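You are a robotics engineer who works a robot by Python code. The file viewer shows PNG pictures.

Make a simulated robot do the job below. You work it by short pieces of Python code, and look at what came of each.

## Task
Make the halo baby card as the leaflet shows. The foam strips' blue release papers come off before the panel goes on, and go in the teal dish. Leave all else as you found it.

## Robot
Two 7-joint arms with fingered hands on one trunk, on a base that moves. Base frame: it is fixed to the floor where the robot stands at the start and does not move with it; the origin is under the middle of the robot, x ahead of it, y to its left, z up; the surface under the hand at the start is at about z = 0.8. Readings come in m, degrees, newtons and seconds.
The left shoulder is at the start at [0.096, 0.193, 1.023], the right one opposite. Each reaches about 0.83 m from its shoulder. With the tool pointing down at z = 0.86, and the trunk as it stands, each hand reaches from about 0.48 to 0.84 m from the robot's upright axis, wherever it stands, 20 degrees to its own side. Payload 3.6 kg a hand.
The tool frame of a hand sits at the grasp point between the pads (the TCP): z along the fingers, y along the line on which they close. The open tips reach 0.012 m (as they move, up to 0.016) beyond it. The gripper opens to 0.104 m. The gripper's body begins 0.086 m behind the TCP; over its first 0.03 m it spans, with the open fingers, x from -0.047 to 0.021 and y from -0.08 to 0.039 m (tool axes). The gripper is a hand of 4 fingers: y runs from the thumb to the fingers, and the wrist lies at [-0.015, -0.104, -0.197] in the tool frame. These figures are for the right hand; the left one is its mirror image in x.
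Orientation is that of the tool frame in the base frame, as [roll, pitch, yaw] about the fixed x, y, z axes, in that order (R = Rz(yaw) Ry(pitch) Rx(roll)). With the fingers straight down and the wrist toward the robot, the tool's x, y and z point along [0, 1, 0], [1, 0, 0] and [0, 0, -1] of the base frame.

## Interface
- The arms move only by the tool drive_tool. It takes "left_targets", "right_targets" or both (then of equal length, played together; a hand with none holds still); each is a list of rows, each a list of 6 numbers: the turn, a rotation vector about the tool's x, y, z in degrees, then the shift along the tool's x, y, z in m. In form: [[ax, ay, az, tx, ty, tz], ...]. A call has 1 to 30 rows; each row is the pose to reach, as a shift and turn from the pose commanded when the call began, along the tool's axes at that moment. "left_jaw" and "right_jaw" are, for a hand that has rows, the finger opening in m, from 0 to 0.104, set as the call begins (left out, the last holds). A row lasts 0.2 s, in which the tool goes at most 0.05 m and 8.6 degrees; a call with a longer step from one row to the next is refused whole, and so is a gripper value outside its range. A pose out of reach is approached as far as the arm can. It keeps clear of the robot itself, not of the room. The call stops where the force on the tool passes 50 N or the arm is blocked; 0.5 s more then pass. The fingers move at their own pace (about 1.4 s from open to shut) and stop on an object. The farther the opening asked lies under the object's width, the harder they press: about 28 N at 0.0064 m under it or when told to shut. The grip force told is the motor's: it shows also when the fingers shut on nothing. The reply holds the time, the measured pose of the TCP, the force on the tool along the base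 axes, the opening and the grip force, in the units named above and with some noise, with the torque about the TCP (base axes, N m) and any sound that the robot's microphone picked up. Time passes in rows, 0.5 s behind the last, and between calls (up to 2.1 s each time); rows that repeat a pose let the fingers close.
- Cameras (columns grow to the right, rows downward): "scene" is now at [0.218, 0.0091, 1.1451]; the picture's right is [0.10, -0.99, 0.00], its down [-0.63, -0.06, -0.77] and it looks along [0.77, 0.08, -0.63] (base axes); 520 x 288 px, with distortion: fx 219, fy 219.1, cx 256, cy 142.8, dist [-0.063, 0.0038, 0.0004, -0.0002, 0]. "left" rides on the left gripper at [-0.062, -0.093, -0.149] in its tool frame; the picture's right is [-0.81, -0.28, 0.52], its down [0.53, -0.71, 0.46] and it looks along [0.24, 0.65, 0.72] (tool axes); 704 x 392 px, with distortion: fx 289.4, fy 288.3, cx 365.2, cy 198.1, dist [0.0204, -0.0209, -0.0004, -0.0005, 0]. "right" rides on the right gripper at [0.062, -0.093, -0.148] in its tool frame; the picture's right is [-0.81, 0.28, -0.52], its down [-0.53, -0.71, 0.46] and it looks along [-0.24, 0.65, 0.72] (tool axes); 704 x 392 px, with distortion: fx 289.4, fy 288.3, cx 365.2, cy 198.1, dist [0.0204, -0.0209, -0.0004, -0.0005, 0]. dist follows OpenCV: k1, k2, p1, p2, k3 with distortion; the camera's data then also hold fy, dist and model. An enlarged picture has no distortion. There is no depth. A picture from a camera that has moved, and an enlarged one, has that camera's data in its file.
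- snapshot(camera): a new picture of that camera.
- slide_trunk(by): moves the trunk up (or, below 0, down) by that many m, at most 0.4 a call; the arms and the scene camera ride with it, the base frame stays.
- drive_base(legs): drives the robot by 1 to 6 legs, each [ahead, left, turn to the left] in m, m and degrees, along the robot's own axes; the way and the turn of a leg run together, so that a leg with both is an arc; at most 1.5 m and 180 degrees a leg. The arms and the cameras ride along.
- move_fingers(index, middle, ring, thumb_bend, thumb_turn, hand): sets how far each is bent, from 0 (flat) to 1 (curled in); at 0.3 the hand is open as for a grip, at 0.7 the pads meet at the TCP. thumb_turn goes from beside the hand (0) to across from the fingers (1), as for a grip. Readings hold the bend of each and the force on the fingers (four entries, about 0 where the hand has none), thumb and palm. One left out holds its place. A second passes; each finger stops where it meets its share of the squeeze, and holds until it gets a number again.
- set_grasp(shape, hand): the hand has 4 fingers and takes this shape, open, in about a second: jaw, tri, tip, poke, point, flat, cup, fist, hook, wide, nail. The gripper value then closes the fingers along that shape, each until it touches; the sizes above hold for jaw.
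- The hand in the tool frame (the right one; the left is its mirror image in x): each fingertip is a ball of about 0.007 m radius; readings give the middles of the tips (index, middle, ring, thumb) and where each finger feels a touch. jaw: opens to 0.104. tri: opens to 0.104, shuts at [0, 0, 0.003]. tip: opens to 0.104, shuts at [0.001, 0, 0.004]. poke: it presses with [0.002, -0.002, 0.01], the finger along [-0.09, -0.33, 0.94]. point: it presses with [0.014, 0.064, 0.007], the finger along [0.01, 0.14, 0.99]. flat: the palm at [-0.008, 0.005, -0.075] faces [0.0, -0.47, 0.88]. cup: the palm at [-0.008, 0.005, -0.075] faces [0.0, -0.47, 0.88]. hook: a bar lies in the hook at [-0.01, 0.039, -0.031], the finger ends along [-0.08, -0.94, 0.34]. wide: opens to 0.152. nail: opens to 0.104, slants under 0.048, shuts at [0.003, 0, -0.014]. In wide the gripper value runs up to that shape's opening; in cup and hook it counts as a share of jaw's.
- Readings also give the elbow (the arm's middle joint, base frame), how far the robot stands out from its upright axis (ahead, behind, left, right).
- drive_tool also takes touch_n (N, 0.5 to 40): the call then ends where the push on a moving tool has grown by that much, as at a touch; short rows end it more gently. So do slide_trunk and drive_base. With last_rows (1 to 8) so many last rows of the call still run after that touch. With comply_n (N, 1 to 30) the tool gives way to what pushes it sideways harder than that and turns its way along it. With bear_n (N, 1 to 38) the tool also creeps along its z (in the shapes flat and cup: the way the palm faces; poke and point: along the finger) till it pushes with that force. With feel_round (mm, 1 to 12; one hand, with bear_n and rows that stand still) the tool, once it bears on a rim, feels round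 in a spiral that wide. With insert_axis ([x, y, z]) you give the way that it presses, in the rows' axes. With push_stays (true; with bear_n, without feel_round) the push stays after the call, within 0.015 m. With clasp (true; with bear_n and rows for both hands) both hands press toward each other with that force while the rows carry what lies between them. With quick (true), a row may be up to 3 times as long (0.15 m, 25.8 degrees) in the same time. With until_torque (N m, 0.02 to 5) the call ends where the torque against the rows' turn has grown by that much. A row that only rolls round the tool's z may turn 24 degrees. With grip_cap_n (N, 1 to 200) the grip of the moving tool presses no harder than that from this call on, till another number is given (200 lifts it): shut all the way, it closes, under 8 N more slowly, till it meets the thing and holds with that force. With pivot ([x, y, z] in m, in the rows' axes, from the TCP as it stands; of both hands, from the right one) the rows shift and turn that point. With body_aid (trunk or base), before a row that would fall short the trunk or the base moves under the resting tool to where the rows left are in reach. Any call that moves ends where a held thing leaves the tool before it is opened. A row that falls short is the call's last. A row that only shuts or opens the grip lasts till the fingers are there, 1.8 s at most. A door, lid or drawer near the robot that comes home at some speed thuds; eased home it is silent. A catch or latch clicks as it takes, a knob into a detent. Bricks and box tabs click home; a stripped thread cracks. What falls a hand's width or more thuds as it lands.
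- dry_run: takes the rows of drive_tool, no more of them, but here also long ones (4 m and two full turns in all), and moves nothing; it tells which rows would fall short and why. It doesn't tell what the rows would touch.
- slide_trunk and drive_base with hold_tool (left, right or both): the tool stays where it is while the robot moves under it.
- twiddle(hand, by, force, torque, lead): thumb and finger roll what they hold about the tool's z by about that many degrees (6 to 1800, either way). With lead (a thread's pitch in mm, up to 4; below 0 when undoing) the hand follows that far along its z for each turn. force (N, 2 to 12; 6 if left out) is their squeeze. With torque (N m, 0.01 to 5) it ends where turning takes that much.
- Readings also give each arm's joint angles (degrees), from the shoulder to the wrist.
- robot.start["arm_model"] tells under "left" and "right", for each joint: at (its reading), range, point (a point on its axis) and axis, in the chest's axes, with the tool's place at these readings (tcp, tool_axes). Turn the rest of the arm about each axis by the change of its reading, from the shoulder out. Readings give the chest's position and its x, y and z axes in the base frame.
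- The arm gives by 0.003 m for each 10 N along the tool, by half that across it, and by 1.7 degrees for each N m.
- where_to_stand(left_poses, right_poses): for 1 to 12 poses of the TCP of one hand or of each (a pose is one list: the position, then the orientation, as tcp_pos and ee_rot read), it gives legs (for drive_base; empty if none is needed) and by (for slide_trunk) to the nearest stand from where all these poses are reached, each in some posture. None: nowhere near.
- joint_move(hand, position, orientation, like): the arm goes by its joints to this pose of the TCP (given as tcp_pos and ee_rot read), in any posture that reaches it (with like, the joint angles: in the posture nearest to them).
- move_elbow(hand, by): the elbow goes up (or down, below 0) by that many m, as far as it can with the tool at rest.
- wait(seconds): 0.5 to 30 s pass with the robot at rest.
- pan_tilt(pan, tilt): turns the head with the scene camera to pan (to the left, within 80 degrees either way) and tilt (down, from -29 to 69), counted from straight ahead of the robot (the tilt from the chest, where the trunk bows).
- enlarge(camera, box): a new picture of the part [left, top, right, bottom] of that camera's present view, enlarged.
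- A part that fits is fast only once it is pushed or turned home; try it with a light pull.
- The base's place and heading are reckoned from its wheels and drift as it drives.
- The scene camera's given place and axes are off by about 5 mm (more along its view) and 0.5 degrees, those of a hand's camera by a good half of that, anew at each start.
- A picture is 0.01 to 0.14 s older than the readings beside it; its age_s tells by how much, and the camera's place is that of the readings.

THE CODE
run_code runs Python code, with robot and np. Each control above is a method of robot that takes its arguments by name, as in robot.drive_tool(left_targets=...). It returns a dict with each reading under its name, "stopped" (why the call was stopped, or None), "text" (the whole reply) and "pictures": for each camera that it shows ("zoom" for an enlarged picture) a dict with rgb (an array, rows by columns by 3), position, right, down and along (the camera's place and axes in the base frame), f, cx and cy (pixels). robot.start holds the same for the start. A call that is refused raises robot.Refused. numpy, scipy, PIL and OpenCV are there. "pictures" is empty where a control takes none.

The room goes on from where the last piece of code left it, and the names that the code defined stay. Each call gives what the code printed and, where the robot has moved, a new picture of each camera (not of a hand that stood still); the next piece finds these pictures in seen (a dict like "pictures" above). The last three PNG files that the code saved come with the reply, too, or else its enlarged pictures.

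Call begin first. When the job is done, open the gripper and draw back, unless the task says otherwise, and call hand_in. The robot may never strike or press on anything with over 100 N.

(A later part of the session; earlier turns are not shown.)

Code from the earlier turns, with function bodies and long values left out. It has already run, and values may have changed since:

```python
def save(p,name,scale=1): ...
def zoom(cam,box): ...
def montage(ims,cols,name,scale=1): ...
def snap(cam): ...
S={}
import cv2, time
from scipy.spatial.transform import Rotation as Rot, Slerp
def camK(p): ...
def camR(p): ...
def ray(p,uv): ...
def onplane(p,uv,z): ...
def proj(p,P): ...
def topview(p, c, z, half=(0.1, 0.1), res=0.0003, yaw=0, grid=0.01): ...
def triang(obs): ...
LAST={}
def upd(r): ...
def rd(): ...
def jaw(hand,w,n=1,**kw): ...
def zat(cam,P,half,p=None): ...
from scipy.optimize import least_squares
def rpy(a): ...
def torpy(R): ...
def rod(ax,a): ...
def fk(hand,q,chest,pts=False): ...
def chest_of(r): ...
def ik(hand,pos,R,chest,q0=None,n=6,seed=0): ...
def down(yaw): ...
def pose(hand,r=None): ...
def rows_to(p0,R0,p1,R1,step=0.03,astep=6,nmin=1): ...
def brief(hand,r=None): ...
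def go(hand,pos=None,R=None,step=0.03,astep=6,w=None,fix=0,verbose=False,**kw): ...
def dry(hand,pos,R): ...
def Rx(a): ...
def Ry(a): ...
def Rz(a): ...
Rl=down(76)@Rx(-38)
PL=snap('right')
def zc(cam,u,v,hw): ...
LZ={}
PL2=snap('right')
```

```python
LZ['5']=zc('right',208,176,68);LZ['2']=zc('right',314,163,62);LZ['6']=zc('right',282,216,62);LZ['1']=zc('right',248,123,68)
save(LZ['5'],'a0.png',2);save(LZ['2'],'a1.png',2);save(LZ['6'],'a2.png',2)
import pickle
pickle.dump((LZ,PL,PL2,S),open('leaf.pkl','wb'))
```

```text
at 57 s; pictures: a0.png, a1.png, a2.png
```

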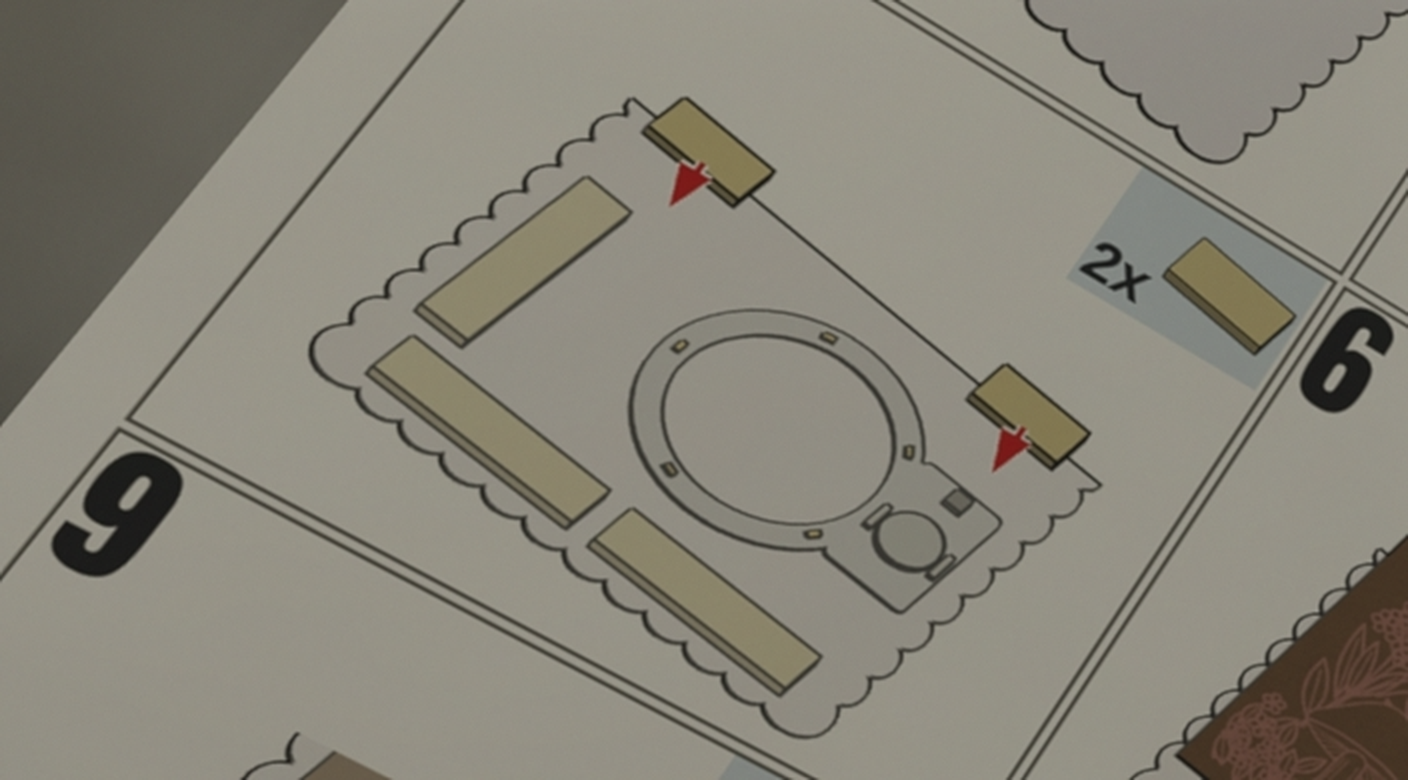

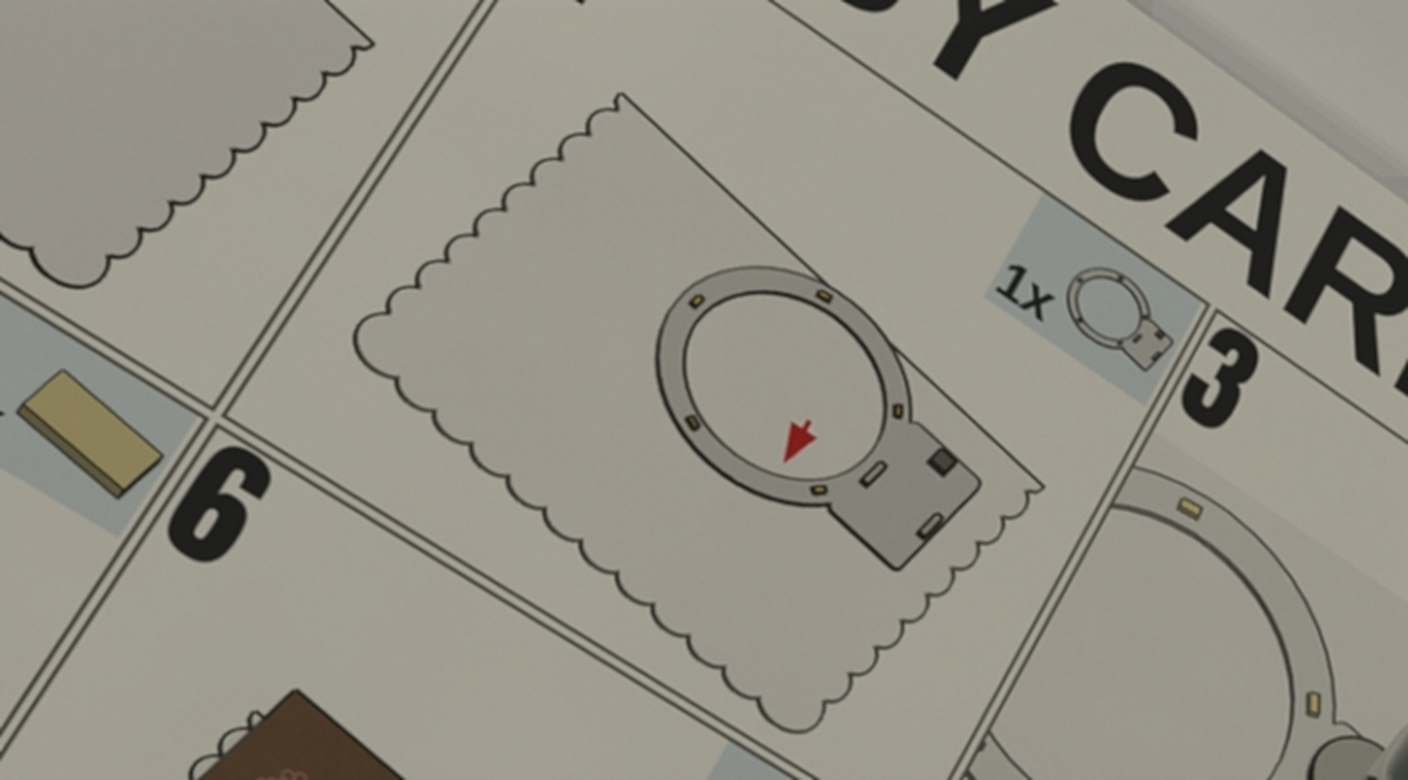

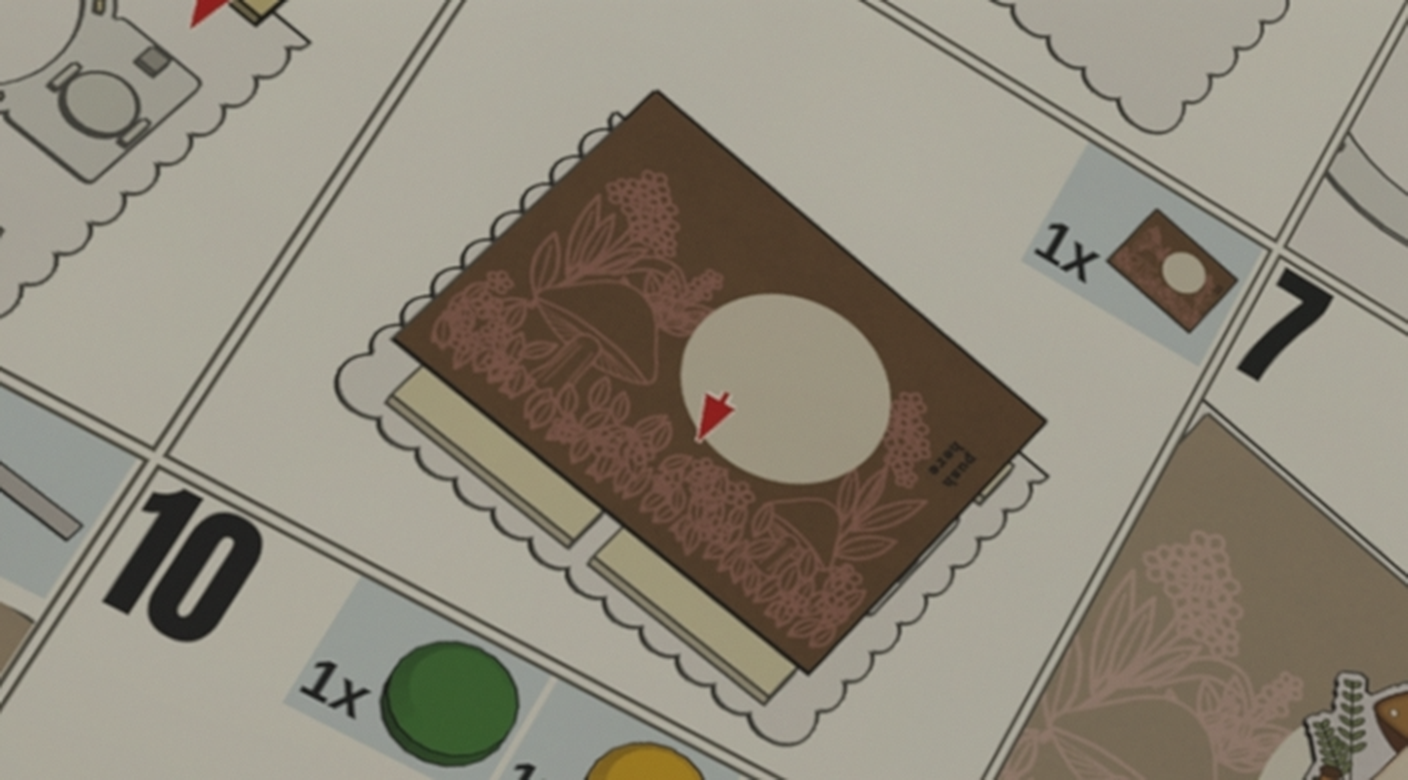

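```python
def hires(cam,box=None,k=3):
    base=snap(cam);H,W=base['rgb'].shape[:2]
    if box is None: box={'right':[0,0,420,392],'left':[284,0,704,392],'scene':[0,0,520,288]}[cam]
    box=[max(0,box[0]),max(0,box[1]),min(W,box[2]),min(H,box[3])]
    K,d=camK(base)
    tw,th=W/k,H/k
    nx=max(1,int(np.ceil((box[2]-box[0]-tw)/(tw*0.93)))+1);ny=max(1,int(np.ceil((box[3]-box[1]-th)/(th*0.88)))+1)
    xs=np.linspace(box[0],box[2]-tw,nx) if nx>1 else [min(max(0,(box[0]+box[2]-tw)/2),W-tw)]
    ys=np.linspace(box[1],box[3]-th,ny) if ny>1 else [min(max(0,(box[1]+box[3]-th)/2),H-th)]
    f=K[0,0]*k
    out=dict(position=np.array(base['position']),right=base['right'],down=base['down'],along=base['along'],f=f,cx=(K[0,2]-box[0])*k,cy=(K[1,2]-box[1])*k)
    OW,OH=int((box[2]-box[0])*k),int((box[3]-box[1])*k)
    acc=np.zeros((OH,OW,3),'f4');wt=np.zeros((OH,OW),'f4')
    for x in xs:
        for y in ys:
            z=zoom(cam,[x,y,min(W,x+tw),min(H,y+th)])
            s=f/z['f'];M=np.array([[s,0,out['cx']-s*z['cx']],[0,s,out['cy']-s*z['cy']]])
            h,w=z['rgb'].shape[:2]
            m=np.minimum(np.minimum(np.arange(w)+1,w-np.arange(w))[None,:],np.minimum(np.arange(h)+1,h-np.arange(h))[:,None]).clip(0,15).astype('f4')
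            m=cv2.warpAffine(m,M,(OW,OH));im=cv2.warpAffine(np.asarray(z['rgb']).astype('f4'),M,(OW,OH),flags=cv2.INTER_CUBIC,borderMode=cv2.BORDER_REPLICATE)
            acc+=im*m[...,None];wt+=m
    out['rgb']=(acc/np.maximum(wt,1e-3)[...,None]).clip(0,255).astype('uint8')
    out['cam']=cam
    if cam!='scene': out['tcp']=pose(cam);out['tips']=np.array(LAST[cam+'_fingertips'])
    out['base']=base
    return out
go('left',[0.36,0.30,1.08],down(90),verbose=True);print(LAST['left_elbow'])
go('right',[0.50,-0.15,1.0],down(84),verbose=True)
go('right',[0.42,-0.08,0.91],down(84),verbose=True);rd()
t0=time.time();V=[hires('right')];print(time.time()-t0,LAST['right_joint angles'],LAST['right_elbow'],LAST['chest position'])
save(V[0],'a0.png')
p,R=V[0]['tcp'];print(R.T@(V[0]['position']-p),camR(V[0])@R)
```

```text
left t=58.8 pos=[0.3582, 0.3001, 1.0783] rot=[179.9, 0.1, 90.1] F=[0.4, 0.3, 0.0] w=0.1038 gf=0.1 ff=[0.0, 0.0, 0.0, 0.0, 0.0, 0.0]
   err [-0.0018  0.0001 -0.0017]
[0.1324, 0.4782, 1.0639]
right t=60.6 pos=[0.4984, -0.1493, 1.0027] rot=[179.7, 0.0, 84.1] F=[0.8, 0.4, 0.0] w=0.0298 gf=0.1 ff=[0.0, 0.0, 0.0, 0.0, 0.1, 0.0]
   err [-0.0016  0.0007  0.0027]
right t=62.1 pos=[0.424, -0.0792, 0.9086] rot=[-179.9, 0.2, 84.1] F=[1.1, 0.0, -0.9] w=0.0298 gf=0.0 ff=[0.1, 0.0, 0.0, 0.1, 0.0, 0.0]
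   err [ 0.004   0.0008 -0.0014]
9.981615543365479 [-19.1, 144.4, 66.8, 122.6, 74.8, -74.3, 94.8] [0.237, -0.3502, 1.1733] [-0.0108, -0.0008, 1.0398]
[ 0.0618 -0.092  -0.1471] [[-0.8107  0.2782 -0.5152]
 [-0.5333 -0.714   0.4536]
 [-0.2417  0.6425  0.7272]]
at 63 s; pictures: scene, right, left, a0.png
```

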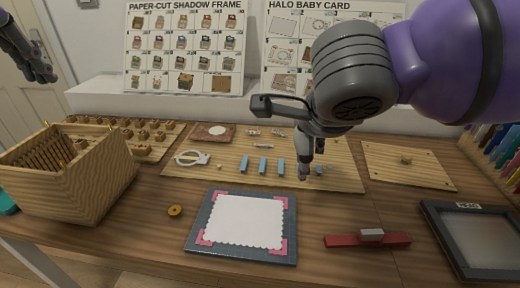

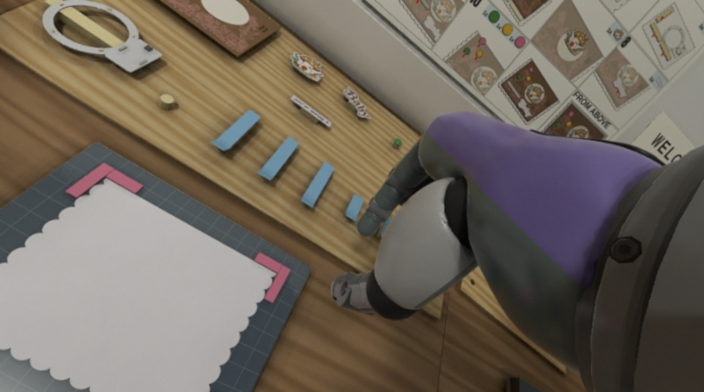

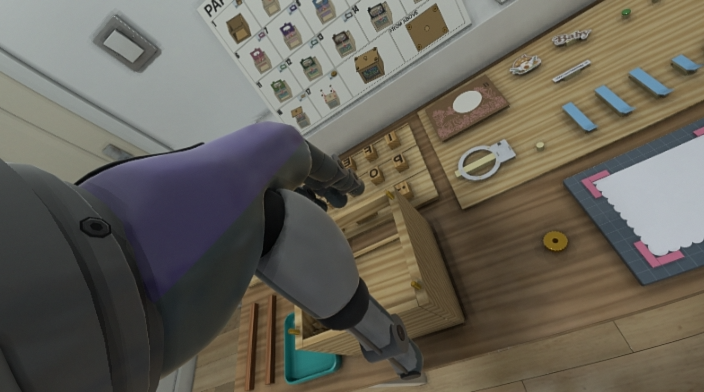

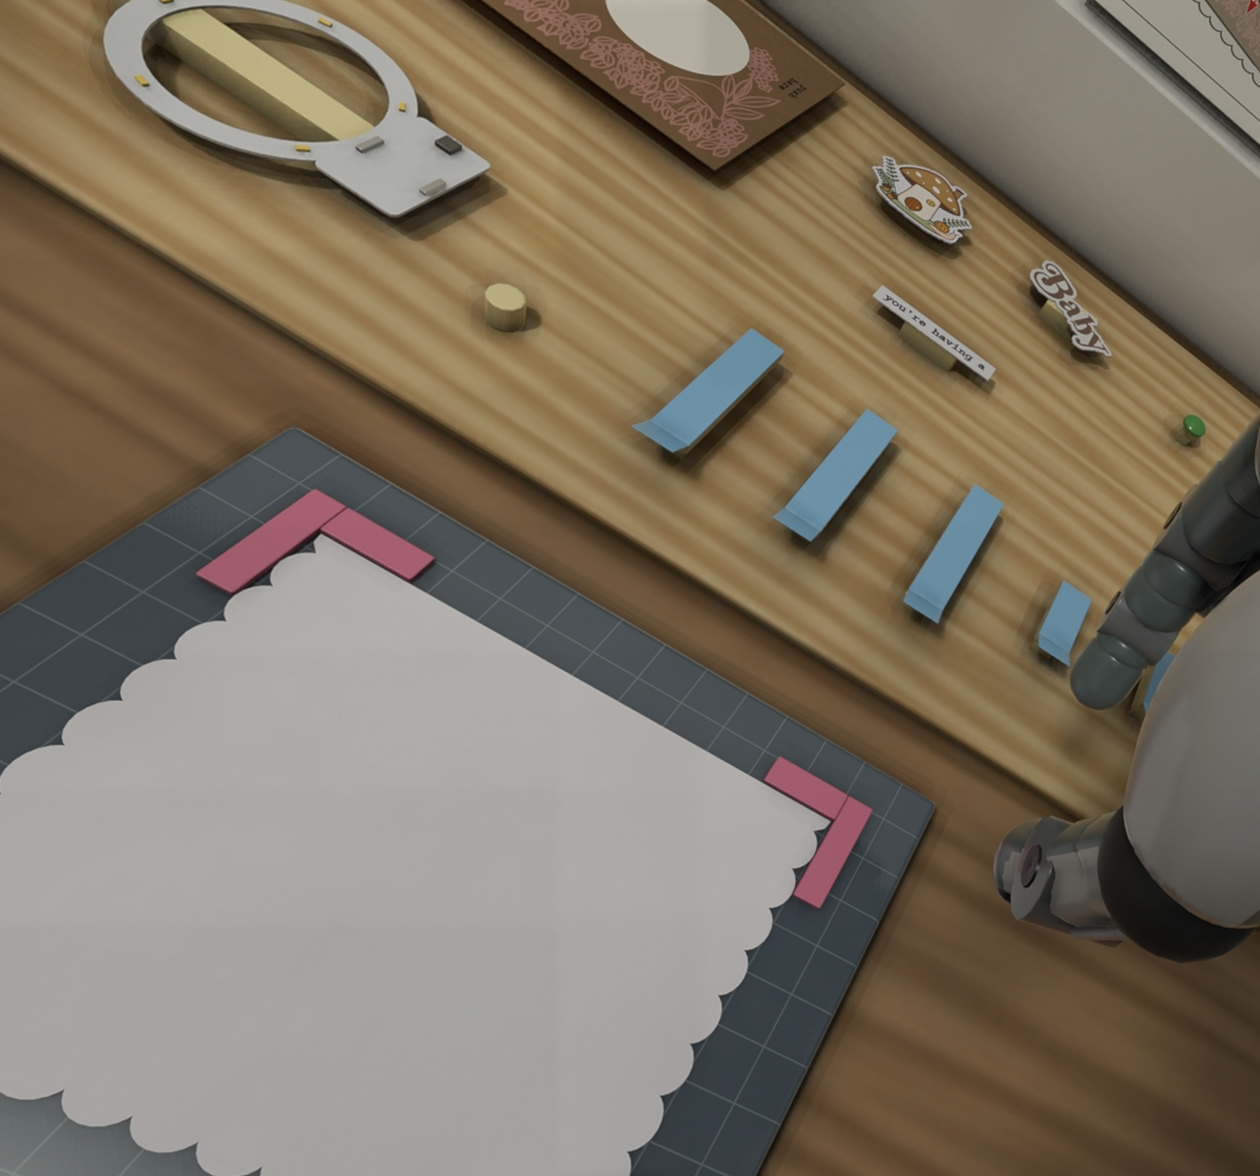

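```python
def info(h): print(h,LAST[h+'_joint angles'],'elbow',LAST[h+'_elbow'],'chest',LAST['chest position'])
for pos,R in [([0.53,-0.10,0.92],down(84)),([0.56,-0.24,0.91],down(84)),([0.52,-0.14,0.92],down(130)),([0.56,-0.06,0.92],down(174))]:
    d=dry('right',pos,R).split('\n')[0];print(d)
    if not d.startswith('every'): break
    go('right',pos,R,verbose=True);rd();info('right');V.append(hires('right'))
montage(V[1:],2,'a0.png',0.6)
```

```text
every row is in reach
right t=63.9 pos=[0.5265, -0.1007, 0.9207] rot=[-179.7, 0.1, 84.1] F=[0.1, -0.5, 0.6] w=0.0298 gf=0.0 ff=[0.1, 0.0, 0.0, 0.0, 0.0, 0.1]
   err [-0.0035 -0.0007  0.0007]
right [-25.4, 146.9, 68.8, 99.1, 76.6, -69.3, 75.2] elbow [0.2562, -0.338, 1.15] chest [-0.0098, 0.0001, 1.0393]
every row is in reach
right t=66.0 pos=[0.5595, -0.241, 0.9082] rot=[180.0, -0.3, 84.1] F=[0.5, 0.3, 0.4] w=0.0298 gf=0.0 ff=[0.0, 0.0, 0.0, 0.0, 0.0, 0.0]
   err [-0.0005 -0.001  -0.0018]
right [-27.1, 131.4, 65.8, 92.7, 77.5, -61.2, 54.8] elbow [0.2144, -0.4103, 1.117] chest [-0.0093, -0.0001, 1.0413]
every row is in reach
right t=68.4 pos=[0.5215, -0.1407, 0.9216] rot=[179.9, 0.2, 130.0] F=[-0.8, 0.2, 0.1] w=0.0298 gf=0.0 ff=[0.0, 0.1, 0.0, 0.0, 0.0, 0.1]
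   err [ 0.0015 -0.0007  0.0016]
right [-31.9, 132.9, 75.2, 93.6, 100.8, -53.6, 6.3] elbow [0.2262, -0.4031, 1.1053] chest [-0.0109, 0.0005, 1.0398]
right hand would fall short: row 3 (row 3: joint 2 at its end (1 is at the shoulder); short by 0.03 m and 15.0 degrees; another posture of the arm reaches the last pose; with body_aid the robot looks for a place from which the rows are in reach)
at 69 s; pictures: scene, right, a0.png
```

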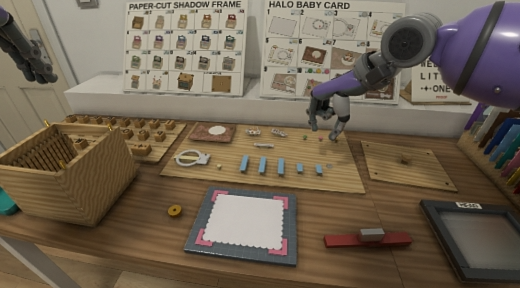

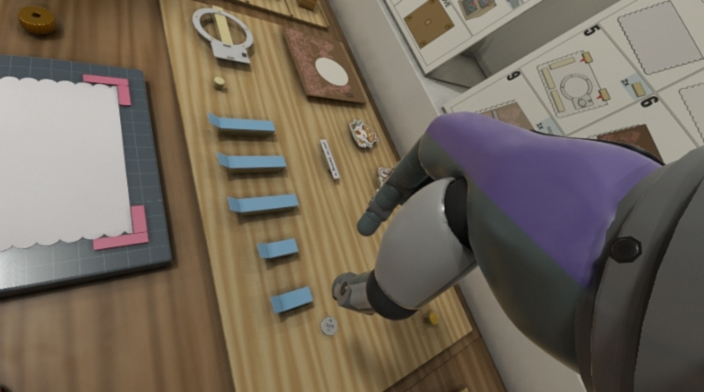

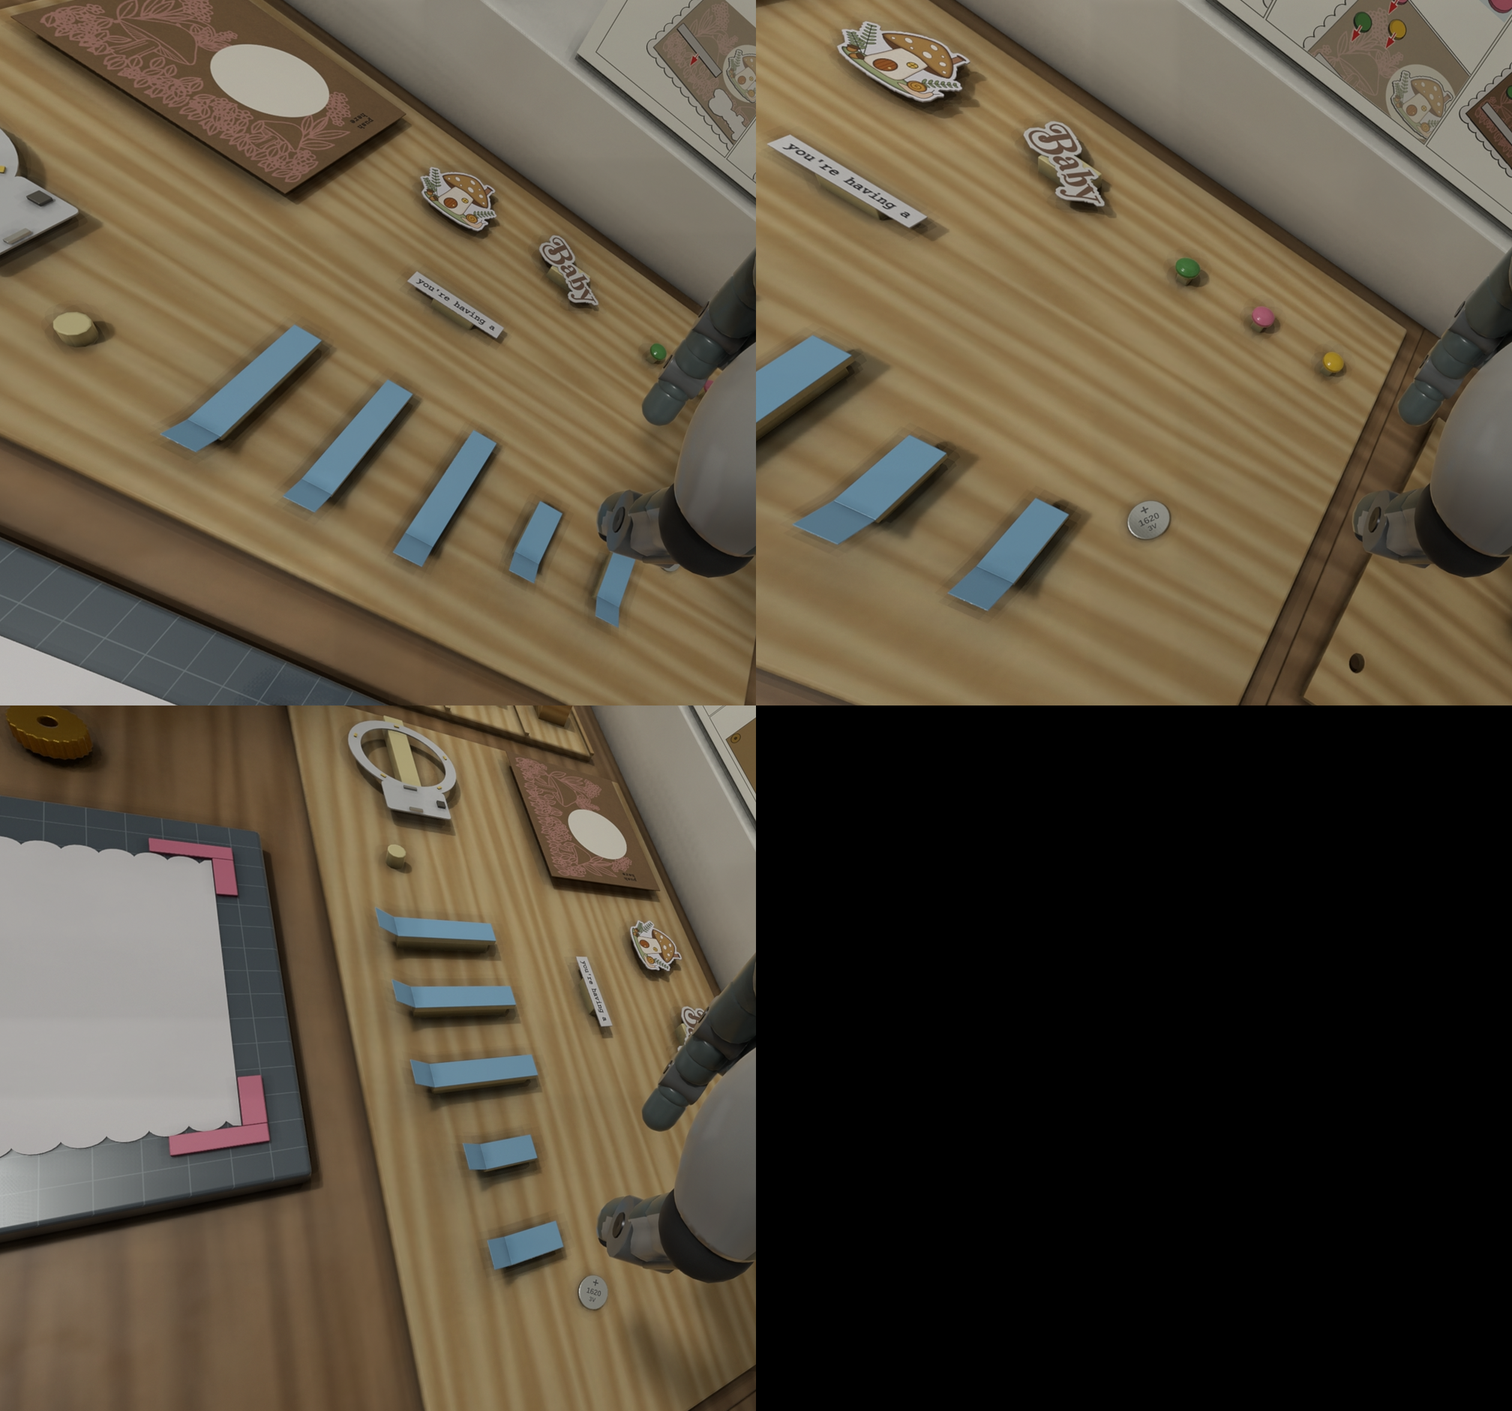

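```python
go('right',[0.42,-0.27,1.07],down(110),verbose=True);info('right')
ch=chest_of(LAST)
o=ik('right',np.array([0.42,-0.27,1.07]),down(110),ch,q0=np.array([135,45,-85,100,75,-70,30.]),n=1);print(o)
try:
    r=upd(robot.joint_move(hand='right',position=[0.42,-0.27,1.07],orientation=[180,0,110],like=[float(a) for a in o[2]]));brief('right');info('right')
except robot.Refused as e: print(e)
```

```text
right t=71.2 pos=[0.4192, -0.2699, 1.0692] rot=[-179.8, 0.0, 109.9] F=[0.6, -0.3, -0.3] w=0.0298 gf=0.1 ff=[0.1, 0.0, 0.1, 0.0, 0.1, 0.0]
   err [-0.0008  0.0001 -0.0008]
right [-6.8, 113.4, 77.8, 103.5, 103.6, -80.4, 19.2] elbow [0.117, -0.4654, 1.1327] chest [-0.0087, 0.0006, 1.0391]
(np.float64(0.0010884509260560295), np.float64(18.96816877671084), array([138.2673,  63.712 , -57.4662, 103.0798,  91.9854, -96.0318,  21.09  ]))
right t=76.1 pos=[0.4202, -0.27, 1.0706] rot=[179.8, -0.4, 110.0] F=[0.9, 0.3, -0.1] w=0.0298 gf=0.1 ff=[0.0, 0.1, 0.1, 0.1, 0.0, 0.0]
right [130.2, 62.6, -49.4, 104.3, 89.1, -97.9, 21.4] elbow [0.1681, -0.4567, 1.0693] chest [-0.0116, 0.0007, 1.0501]
at 76 s; pictures: scene, right
```

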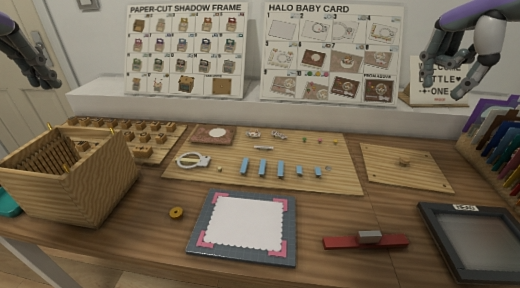

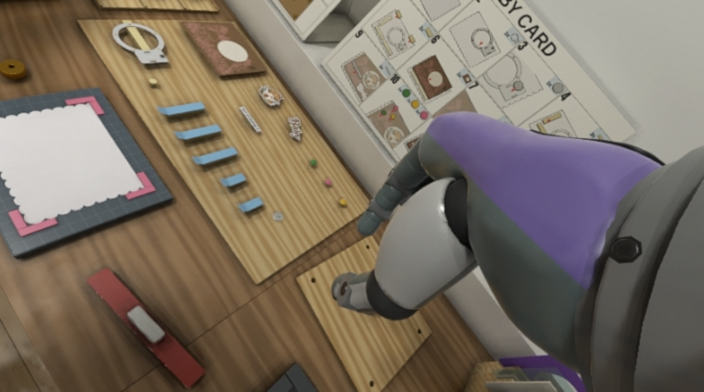

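```python
def safe_go(h,pos,R,**kw):
    d=dry(h,pos,R).split('\n')[0]
    if not d.startswith('every'):
        print('DRY:',d);raise RuntimeError('not in reach')
    return go(h,pos,R,**kw)
n0=len(V)
for pos,R in [([0.58,-0.08,0.92],down(174)),([0.62,0.08,0.93],down(150)),([0.45,0.0,0.92],down(174)),([0.45,-0.02,0.93],down(125)),([0.53,0.07,0.92],down(84)),([0.37,-0.06,0.92],down(84))]:
    safe_go('right',pos,R,verbose=True);rd();info('right');V.append(hires('right'))
montage(V[n0:],3,'a0.png',0.45)
```

```text
right t=78.9 pos=[0.5775, -0.0813, 0.9168] rot=[-179.8, 0.0, 174.0] F=[0.0, -0.1, -0.1] w=0.0298 gf=0.1 ff=[0.0, 0.1, 0.1, 0.0, 0.0, 0.0]
   err [-0.0025 -0.0013 -0.0032]
right [122.4, 15.9, -55.5, 41.1, 94.1, -90.5, -58.8] elbow [0.3125, -0.2563, 1.0364] chest [-0.0118, 0.0006, 1.0502]
DRY: right hand would fall short: row 2 (row 2: the arm is stretched; short by 0.017 m and 2.0 degrees; no clear posture reaches the last pose from here; it does with the base 0.1 m ahead and 0.0 to the left; it does with the tool turned by [4.0, -14.0, 0.0] degrees about the base axes; with body_aid the robot looks for a place from which the rows are in reach)
Traceback (most recent call last):
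  File "code22", line 8, in <module>
    safe_go('right',pos,R,verbose=True);rd();info('right');V.append(hires('right'))
    ~~~~~~~^^^^^^^^^^^^^^^^^^^^^^^^^^^^
  File "code22", line 4, in safe_go
    print('DRY:',d);raise RuntimeError('not in reach')
                    ^^^^^^^^^^^^^^^^^^^^^^^^^^^^^^^^^^
RuntimeError: not in reach
at 79 s; pictures: scene, right, 185_zoom.png, 186_zoom.png, 187_zoom.png
```

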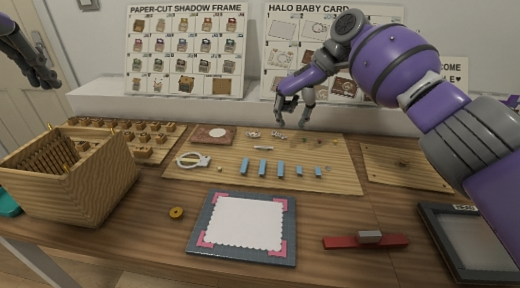

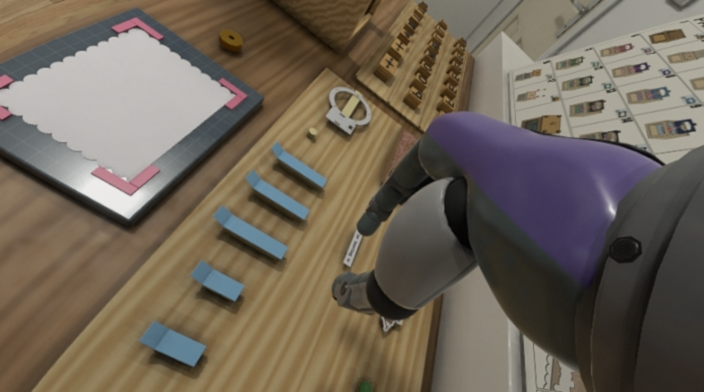

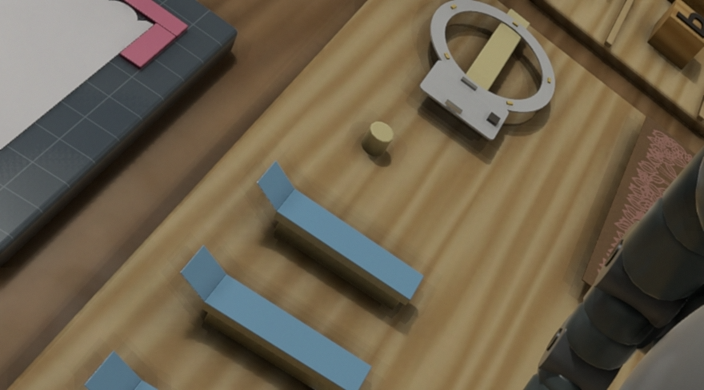

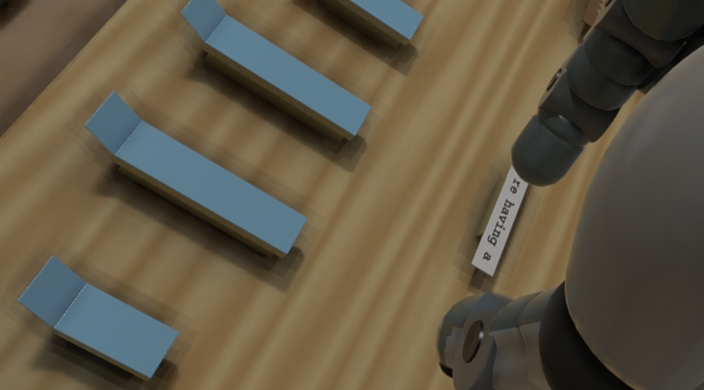

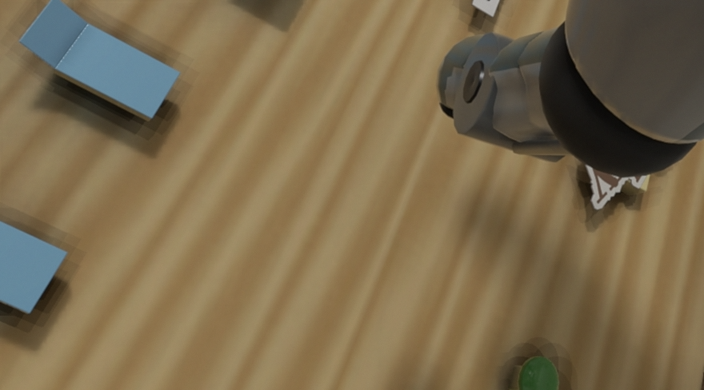

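```python
for pos,R in [([0.55,0.05,0.92],down(130)),([0.45,0.0,0.92],down(174)),([0.45,-0.02,0.93],down(125)),([0.53,0.07,0.92],down(84)),([0.37,-0.06,0.92],down(84))]:
    try: safe_go('right',pos,R,verbose=True)
    except RuntimeError: continue
    rd();info('right');V.append(hires('right'))
montage(V[n0:],3,'a0.png',0.45)
```

```text
right t=81.5 pos=[0.5491, 0.0506, 0.9188] rot=[-179.8, 0.3, 130.0] F=[0.0, 0.5, 0.0] w=0.0298 gf=0.1 ff=[0.0, 0.0, 0.0, 0.0, 0.1, 0.1]
   err [-0.0009  0.0006 -0.0012]
right [121.3, 14.9, -67.6, 76.2, 68.5, -74.6, 18.2] elbow [0.3124, -0.2458, 1.0257] chest [-0.0114, -0.0003, 1.0508]
right t=84.0 pos=[0.4484, 0.0004, 0.9219] rot=[179.8, 0.1, 174.3] F=[-0.6, -0.6, 0.1] w=0.0298 gf=0.1 ff=[0.1, 0.0, 0.1, 0.0, 0.0, 0.1]
   err [-0.0016  0.0004  0.0019]
right [115.0, 27.5, -59.2, 90.8, 95.1, -81.5, -23.4] elbow [0.2902, -0.3128, 1.0011] chest [-0.0112, 0.0001, 1.0504]
right t=86.6 pos=[0.4526, -0.0207, 0.9312] rot=[-180.0, 0.0, 124.8] F=[-0.2, 0.6, 0.1] w=0.0298 gf=0.0 ff=[0.0, 0.1, 0.1, 0.0, 0.1, 0.0]
   err [ 0.0026 -0.0007  0.0012]
right [118.7, 33.4, -64.1, 109.6, 68.6, -83.5, 36.9] elbow [0.281, -0.3444, 1.0172] chest [-0.0113, 0.0001, 1.0506]
right t=89.0 pos=[0.5296, 0.0704, 0.9162] rot=[179.8, -0.1, 83.7] F=[0.1, 0.7, 0.0] w=0.0298 gf=0.1 ff=[0.1, 0.1, 0.1, 0.0, 0.1, 0.1]
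   err [-0.0004  0.0004 -0.0038]
right [124.4, 5.2, -73.5, 80.2, 48.5, -96.9, 73.1] elbow [0.3215, -0.1964, 1.0374] chest [-0.0112, -0.0002, 1.0504]
right t=91.4 pos=[0.368, -0.06, 0.9241] rot=[-179.9, 0.2, 83.6] F=[0.2, -0.3, -0.5] w=0.0298 gf=0.1 ff=[0.1, 0.1, 0.0, 0.0, 0.0, 0.0]
   err [-0.002   0.      0.0041]
right [136.6, 35.6, -83.7, 131.5, 68.6, -101.0, 98.5] elbow [0.2713, -0.347, 1.0988] chest [-0.0129, -0.0006, 1.0536]
at 92 s; pictures: scene, right, a0.png
```

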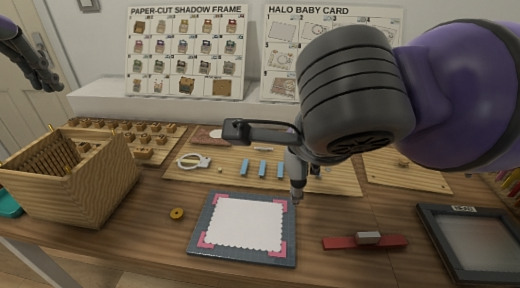

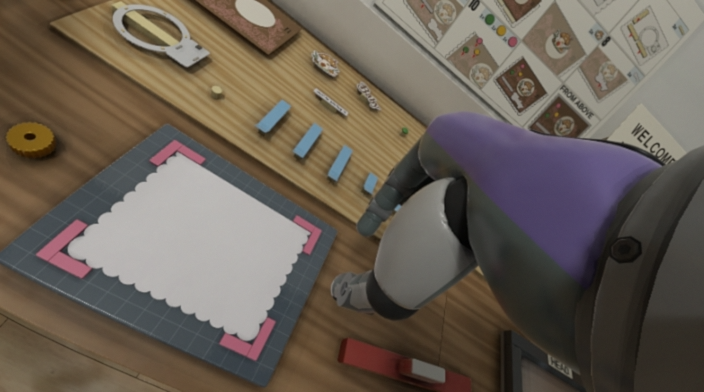

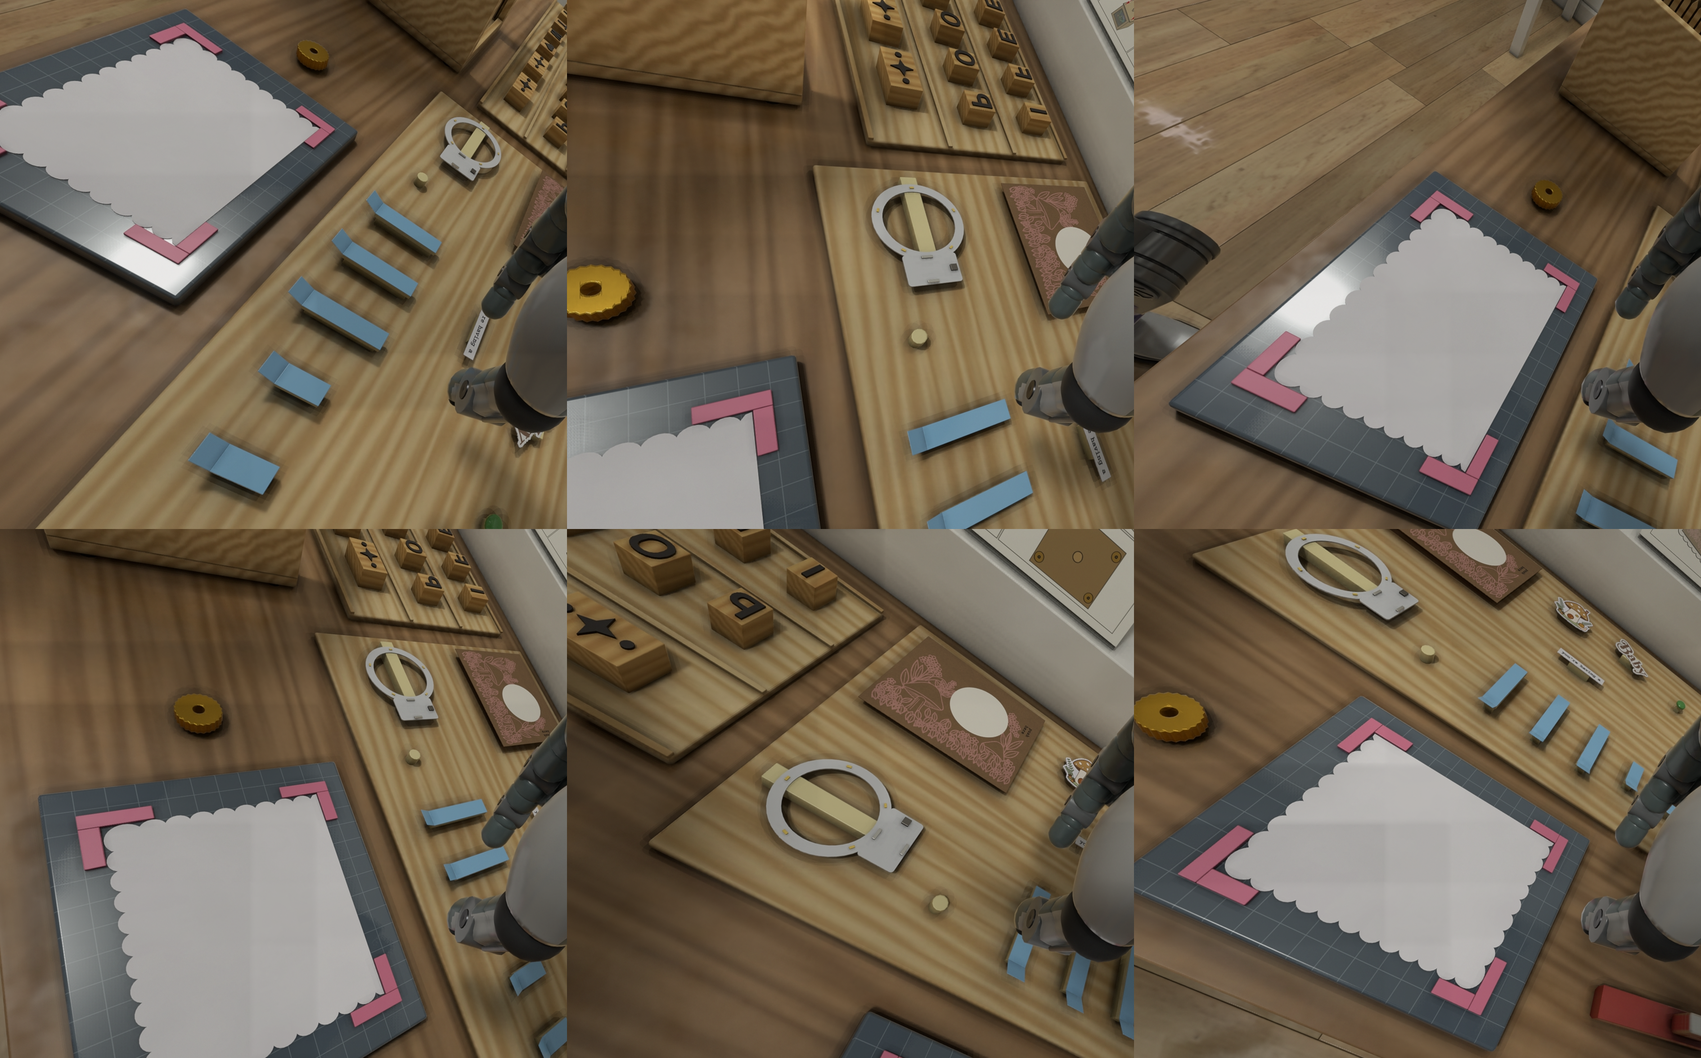

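```python
def patch(p,X,half=0.005,res=0.0002,gray=True):
    n=int(round(half/res));a=np.arange(-n,n+1)*res
    A,B=np.meshgrid(a,a,indexing='ij')
    P=np.c_[(X[0]+A).ravel(),(X[1]+B).ravel(),np.full(A.size,X[2])]
    uv=proj(p,P).astype('f4');H,W=p['rgb'].shape[:2]
    if uv.min()<1 or uv[:,0].max()>W-2 or uv[:,1].max()>H-2: return None
    if 'mask' in p and not p['mask'][uv[::7,1].astype(int),uv[::7,0].astype(int)].all(): return None
    im=cv2.remap(p['rgb'],uv[:,0].reshape(A.shape),uv[:,1].reshape(A.shape),cv2.INTER_LINEAR).astype('f4')
    return cv2.GaussianBlur(im,(0,0),1.2)
def ncc(T,I):
    c=cv2.matchTemplate(I,T,cv2.TM_CCOEFF_NORMED)
    i,j=np.unravel_index(c.argmax(),c.shape)
    if i in (0,c.shape[0]-1) or j in (0,c.shape[1]-1): return None
    di=0.5*(c[i-1,j]-c[i+1,j])/(c[i-1,j]-2*c[i,j]+c[i+1,j]);dj=0.5*(c[i,j-1]-c[i,j+1])/(c[i,j-1]-2*c[i,j]+c[i,j+1])
    c2=c.copy();c2[max(0,i-8):i+9,max(0,j-8):j+9]=-1
    return np.array([i+di-(c.shape[0]-1)/2,j+dj-(c.shape[1]-1)/2]),c[i,j],c2.max()
def handmask(p):
    H,W=p['rgb'].shape[:2];m=np.ones((H,W),'uint8')
    k=p['f']/289.4
    if p['cam']=='right': poly=np.array([[425,110],[345,215],[322,290],[370,330],[480,330],[704,392],[704,100]],float)
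    else: poly=np.array([[305,115],[385,215],[408,290],[360,330],[250,330],[0,392],[0,100]],float)
    poly=(poly-[365.2,198.1])*k+[p['cx'],p['cy']]
    cv2.fillPoly(m,[poly.astype('int32')],0);return m.astype(bool)
def corr(p,x):
    q=dict(p);R=camR(p);q['position']=np.array(p['position'])+R.T@x[:3]
    R2=Rot.from_rotvec(x[3:6]).as_matrix()@R
    q['right'],q['down'],q['along']=R2;return q
def seeds(views,z0=0.815):
    out=[]
    for k,p in enumerate(views):
        g=cv2.GaussianBlur(cv2.cvtColor(p['rgb'],cv2.COLOR_RGB2GRAY),(0,0),1.5)
        c=cv2.goodFeaturesToTrack(g,150,0.03,20,mask=p['mask'].astype('uint8'),blockSize=7)
        for uv in c.reshape(-1,2):
            X=onplane(p,uv,z0)
            if 0.3<X[0]<0.69 and -0.25<X[1]<0.23 and np.linalg.norm(X-p['position'])<0.42 and all(np.linalg.norm(X-o[2])>0.005 for o in out): out.append((k,uv,X))
    return out
def track(views,sd,search=0.012,thr=0.88):
    T=[]
    for k,uv,X in sd:
        t=patch(views[k],X,0.004)
        if t is None: continue
        ob=[(k,np.array(uv,float))]
        for j,p in enumerate(views):
            if j==k: continue
            I=patch(p,X,0.004+search)
            if I is None: continue
            m=ncc(t,I)
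            if m and m[1]>thr and m[1]-m[2]>0.04: ob.append((j,proj(p,X+np.r_[m[0]*0.0002,0])))
        if len(ob)>=3: T.append(ob)
    return T
def tri_fast(views,ob):
    A=np.zeros((3,3));b=np.zeros(3);vs=[]
    for k,uv in ob:
        p=views[k];v=np.array([(uv[0]-p['cx'])/p['f'],(uv[1]-p['cy'])/p['f'],1])@np.array([p['right'],p['down'],p['along']]);v/=np.linalg.norm(v)
        M=np.eye(3)-np.outer(v,v);A+=M;b+=M@p['position'];vs.append((M,p['position']))
    X=np.linalg.solve(A,b);return X,np.array([M@(X-o) for M,o in vs])
def calib(views,T,x0=np.zeros(6),fs=0.3):
    def f(x):
        vs=[corr(p,x) for p in views]
        return np.concatenate([tri_fast(vs,ob)[1].ravel() for ob in T])*1000
    s=least_squares(f,x0,loss='cauchy',f_scale=fs,x_scale=[.001]*3+[.003]*3,diff_step=None,max_nfev=30)
    return s.x,s.fun.reshape(-1,3)
for p in V: p['mask']=handmask(p)
t0=time.time()
sd=seeds(V);T=track(V,sd);print(len(sd),len(T),sum(map(len,T)))
xr,res=calib(V,T,fs=0.5);print(xr*1000,np.percentile(np.linalg.norm(res,axis=1),[25,50,75,90]),time.time()-t0)
```

```text
359 178 901
[ 53.6179 -43.3988 -62.2807   8.7283   7.6426   1.7167] [0.2213 0.3803 0.6619 0.9486] 25.109187841415405
at 92 s; pictures: none, as the robot has not moved
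```

```python
for pos,R in [([0.44,-0.02,0.92],down(110)@Rx(-30)),([0.52,-0.05,0.92],down(110)@Rx(22)),([0.48,-0.06,0.93],down(110)@Ry(25)),([0.50,-0.04,0.93],down(110)@Ry(-22))]:
    try: safe_go('right',pos,R,verbose=True)
    except RuntimeError: continue
    rd();info('right');V.append(hires('right'))
for p in V: p['mask']=handmask(p)
def calib(views,T,x0=np.zeros(6),fs=0.3):
    def f(x):
        vs=[corr(p,x) for p in views]
        return np.concatenate([tri_fast(vs,ob)[1].ravel() for ob in T]+[x[:3]*0.1])*1000
    s=least_squares(f,x0,loss='cauchy',f_scale=fs,x_scale=[.001]*3+[.003]*3,max_nfev=30)
    return s.x,s.fun[:-3].reshape(-1,3)
sd=seeds(V);T=track(V,sd);print(len(sd),len(T),sum(map(len,T)))
xr,res=calib(V,T,fs=0.5);print(xr*1000,np.percentile(np.linalg.norm(res,axis=1),[25,50,75,90]))
# second pass with true heights
def retrack(views,T,x):
    vs=[corr(p,x) for p in views];sd=[]
    for ob in T:
        X,e=tri_fast(vs,ob)
        if np.median(np.linalg.norm(e,axis=1))<0.001 and 0.79<X[2]<0.85:
            k,uv=ob[0];sd.append((k,uv,onplane(vs[k],uv,X[2])))
    return track(vs,sd,search=0.003,thr=0.9)
T2=retrack(V,T,xr);print(len(T2),sum(map(len,T2)))
xr,res=calib(V,T2,xr,fs=0.3);print(xr*1000,np.percentile(np.linalg.norm(res,axis=1),[25,50,75,90]))
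ids=np.array([k for ob in T2 for k,_ in ob])
for k in range(len(V)): print(k,(ids==k).sum(),np.median(res[ids==k],axis=0))
montage(V[-4:],4,'a0.png',0.35)
```

```text
right t=93.9 pos=[0.4414, -0.0178, 0.9174] rot=[150.0, 0.1, 110.6] F=[0.3, -0.2, 0.3] w=0.0298 gf=0.1 ff=[0.1, 0.0, 0.0, 0.1, 0.0, 0.1]
   err [ 0.0014  0.0022 -0.0026]
right [126.4, 43.9, -92.9, 135.6, 22.2, -72.2, 84.4] elbow [0.25, -0.3871, 1.0492] chest [-0.0129, -0.0007, 1.0571]
right t=96.6 pos=[0.5189, -0.0509, 0.9208] rot=[-157.5, -0.5, 110.0] F=[-0.1, 0.0, 0.2] w=0.0298 gf=0.0 ff=[0.0, 0.0, 0.0, 0.0, 0.0, 0.0]
   err [-0.0011 -0.0009  0.0008]
right [136.2, 20.9, -89.7, 70.7, 90.8, -84.2, 30.4] elbow [0.3, -0.2764, 1.1033] chest [-0.0124, -0.0004, 1.0577]
right t=98.8 pos=[0.4818, -0.0618, 0.9299] rot=[179.9, -25.2, 109.7] F=[0.7, 0.1, -0.1] w=0.0298 gf=0.0 ff=[0.0, 0.1, 0.0, 0.0, 0.0, 0.0]
   err [ 0.0018 -0.0018 -0.0001]
right [125.7, 48.6, -80.4, 103.9, 87.0, -56.0, 45.7] elbow [0.2314, -0.4078, 1.0531] chest [-0.0125, -0.0003, 1.0582]
right t=101.3 pos=[0.498, -0.0395, 0.9306] rot=[179.7, 22.0, 110.1] F=[-0.5, 0.5, -0.4] w=0.0298 gf=0.2 ff=[0.0, 0.1, 0.0, 0.0, 0.0, 0.0]
   err [-0.002   0.0005  0.0006]
right [139.5, 24.6, -93.8, 103.0, 60.6, -85.4, 52.5] elbow [0.2924, -0.2942, 1.1189] chest [-0.0125, -0.0004, 1.0582]
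393 205 1431
[2.8494 0.3199 5.6243 4.1908 3.5724 1.2903] [0.391  0.6041 0.8362 1.2228]
192 1436
[2.7435 0.4403 5.5479 3.835  2.7789 1.1678] [0.365  0.6113 0.8452 1.2314]
0 128 [ 0.1214 -0.4623  0.0128]
1 107 [0.9987 0.056  0.7896]
2 35 [-0.0259  0.4786  0.3595]
3 143 [-0.4727 -0.2311 -0.5145]
4 67 [0.6623 0.1218 0.186 ]
5 93 [0.1357 0.3319 0.2521]
6 45 [ 1.1306 -0.0641  0.1374]
7 131 [ 0.0547 -0.1191 -0.0018]
8 91 [-0.2728 -0.3598 -0.231 ]
9 151 [-0.0682 -0.0161 -0.0933]
10 82 [-0.0961 -0.3277 -0.4727]
11 103 [-0.7196  0.157  -0.243 ]
12 135 [0.1443 0.4611 0.4439]
13 125 [-0.1942  0.2185 -0.1597]
at 102 s; pictures: scene, right, a0.png
```

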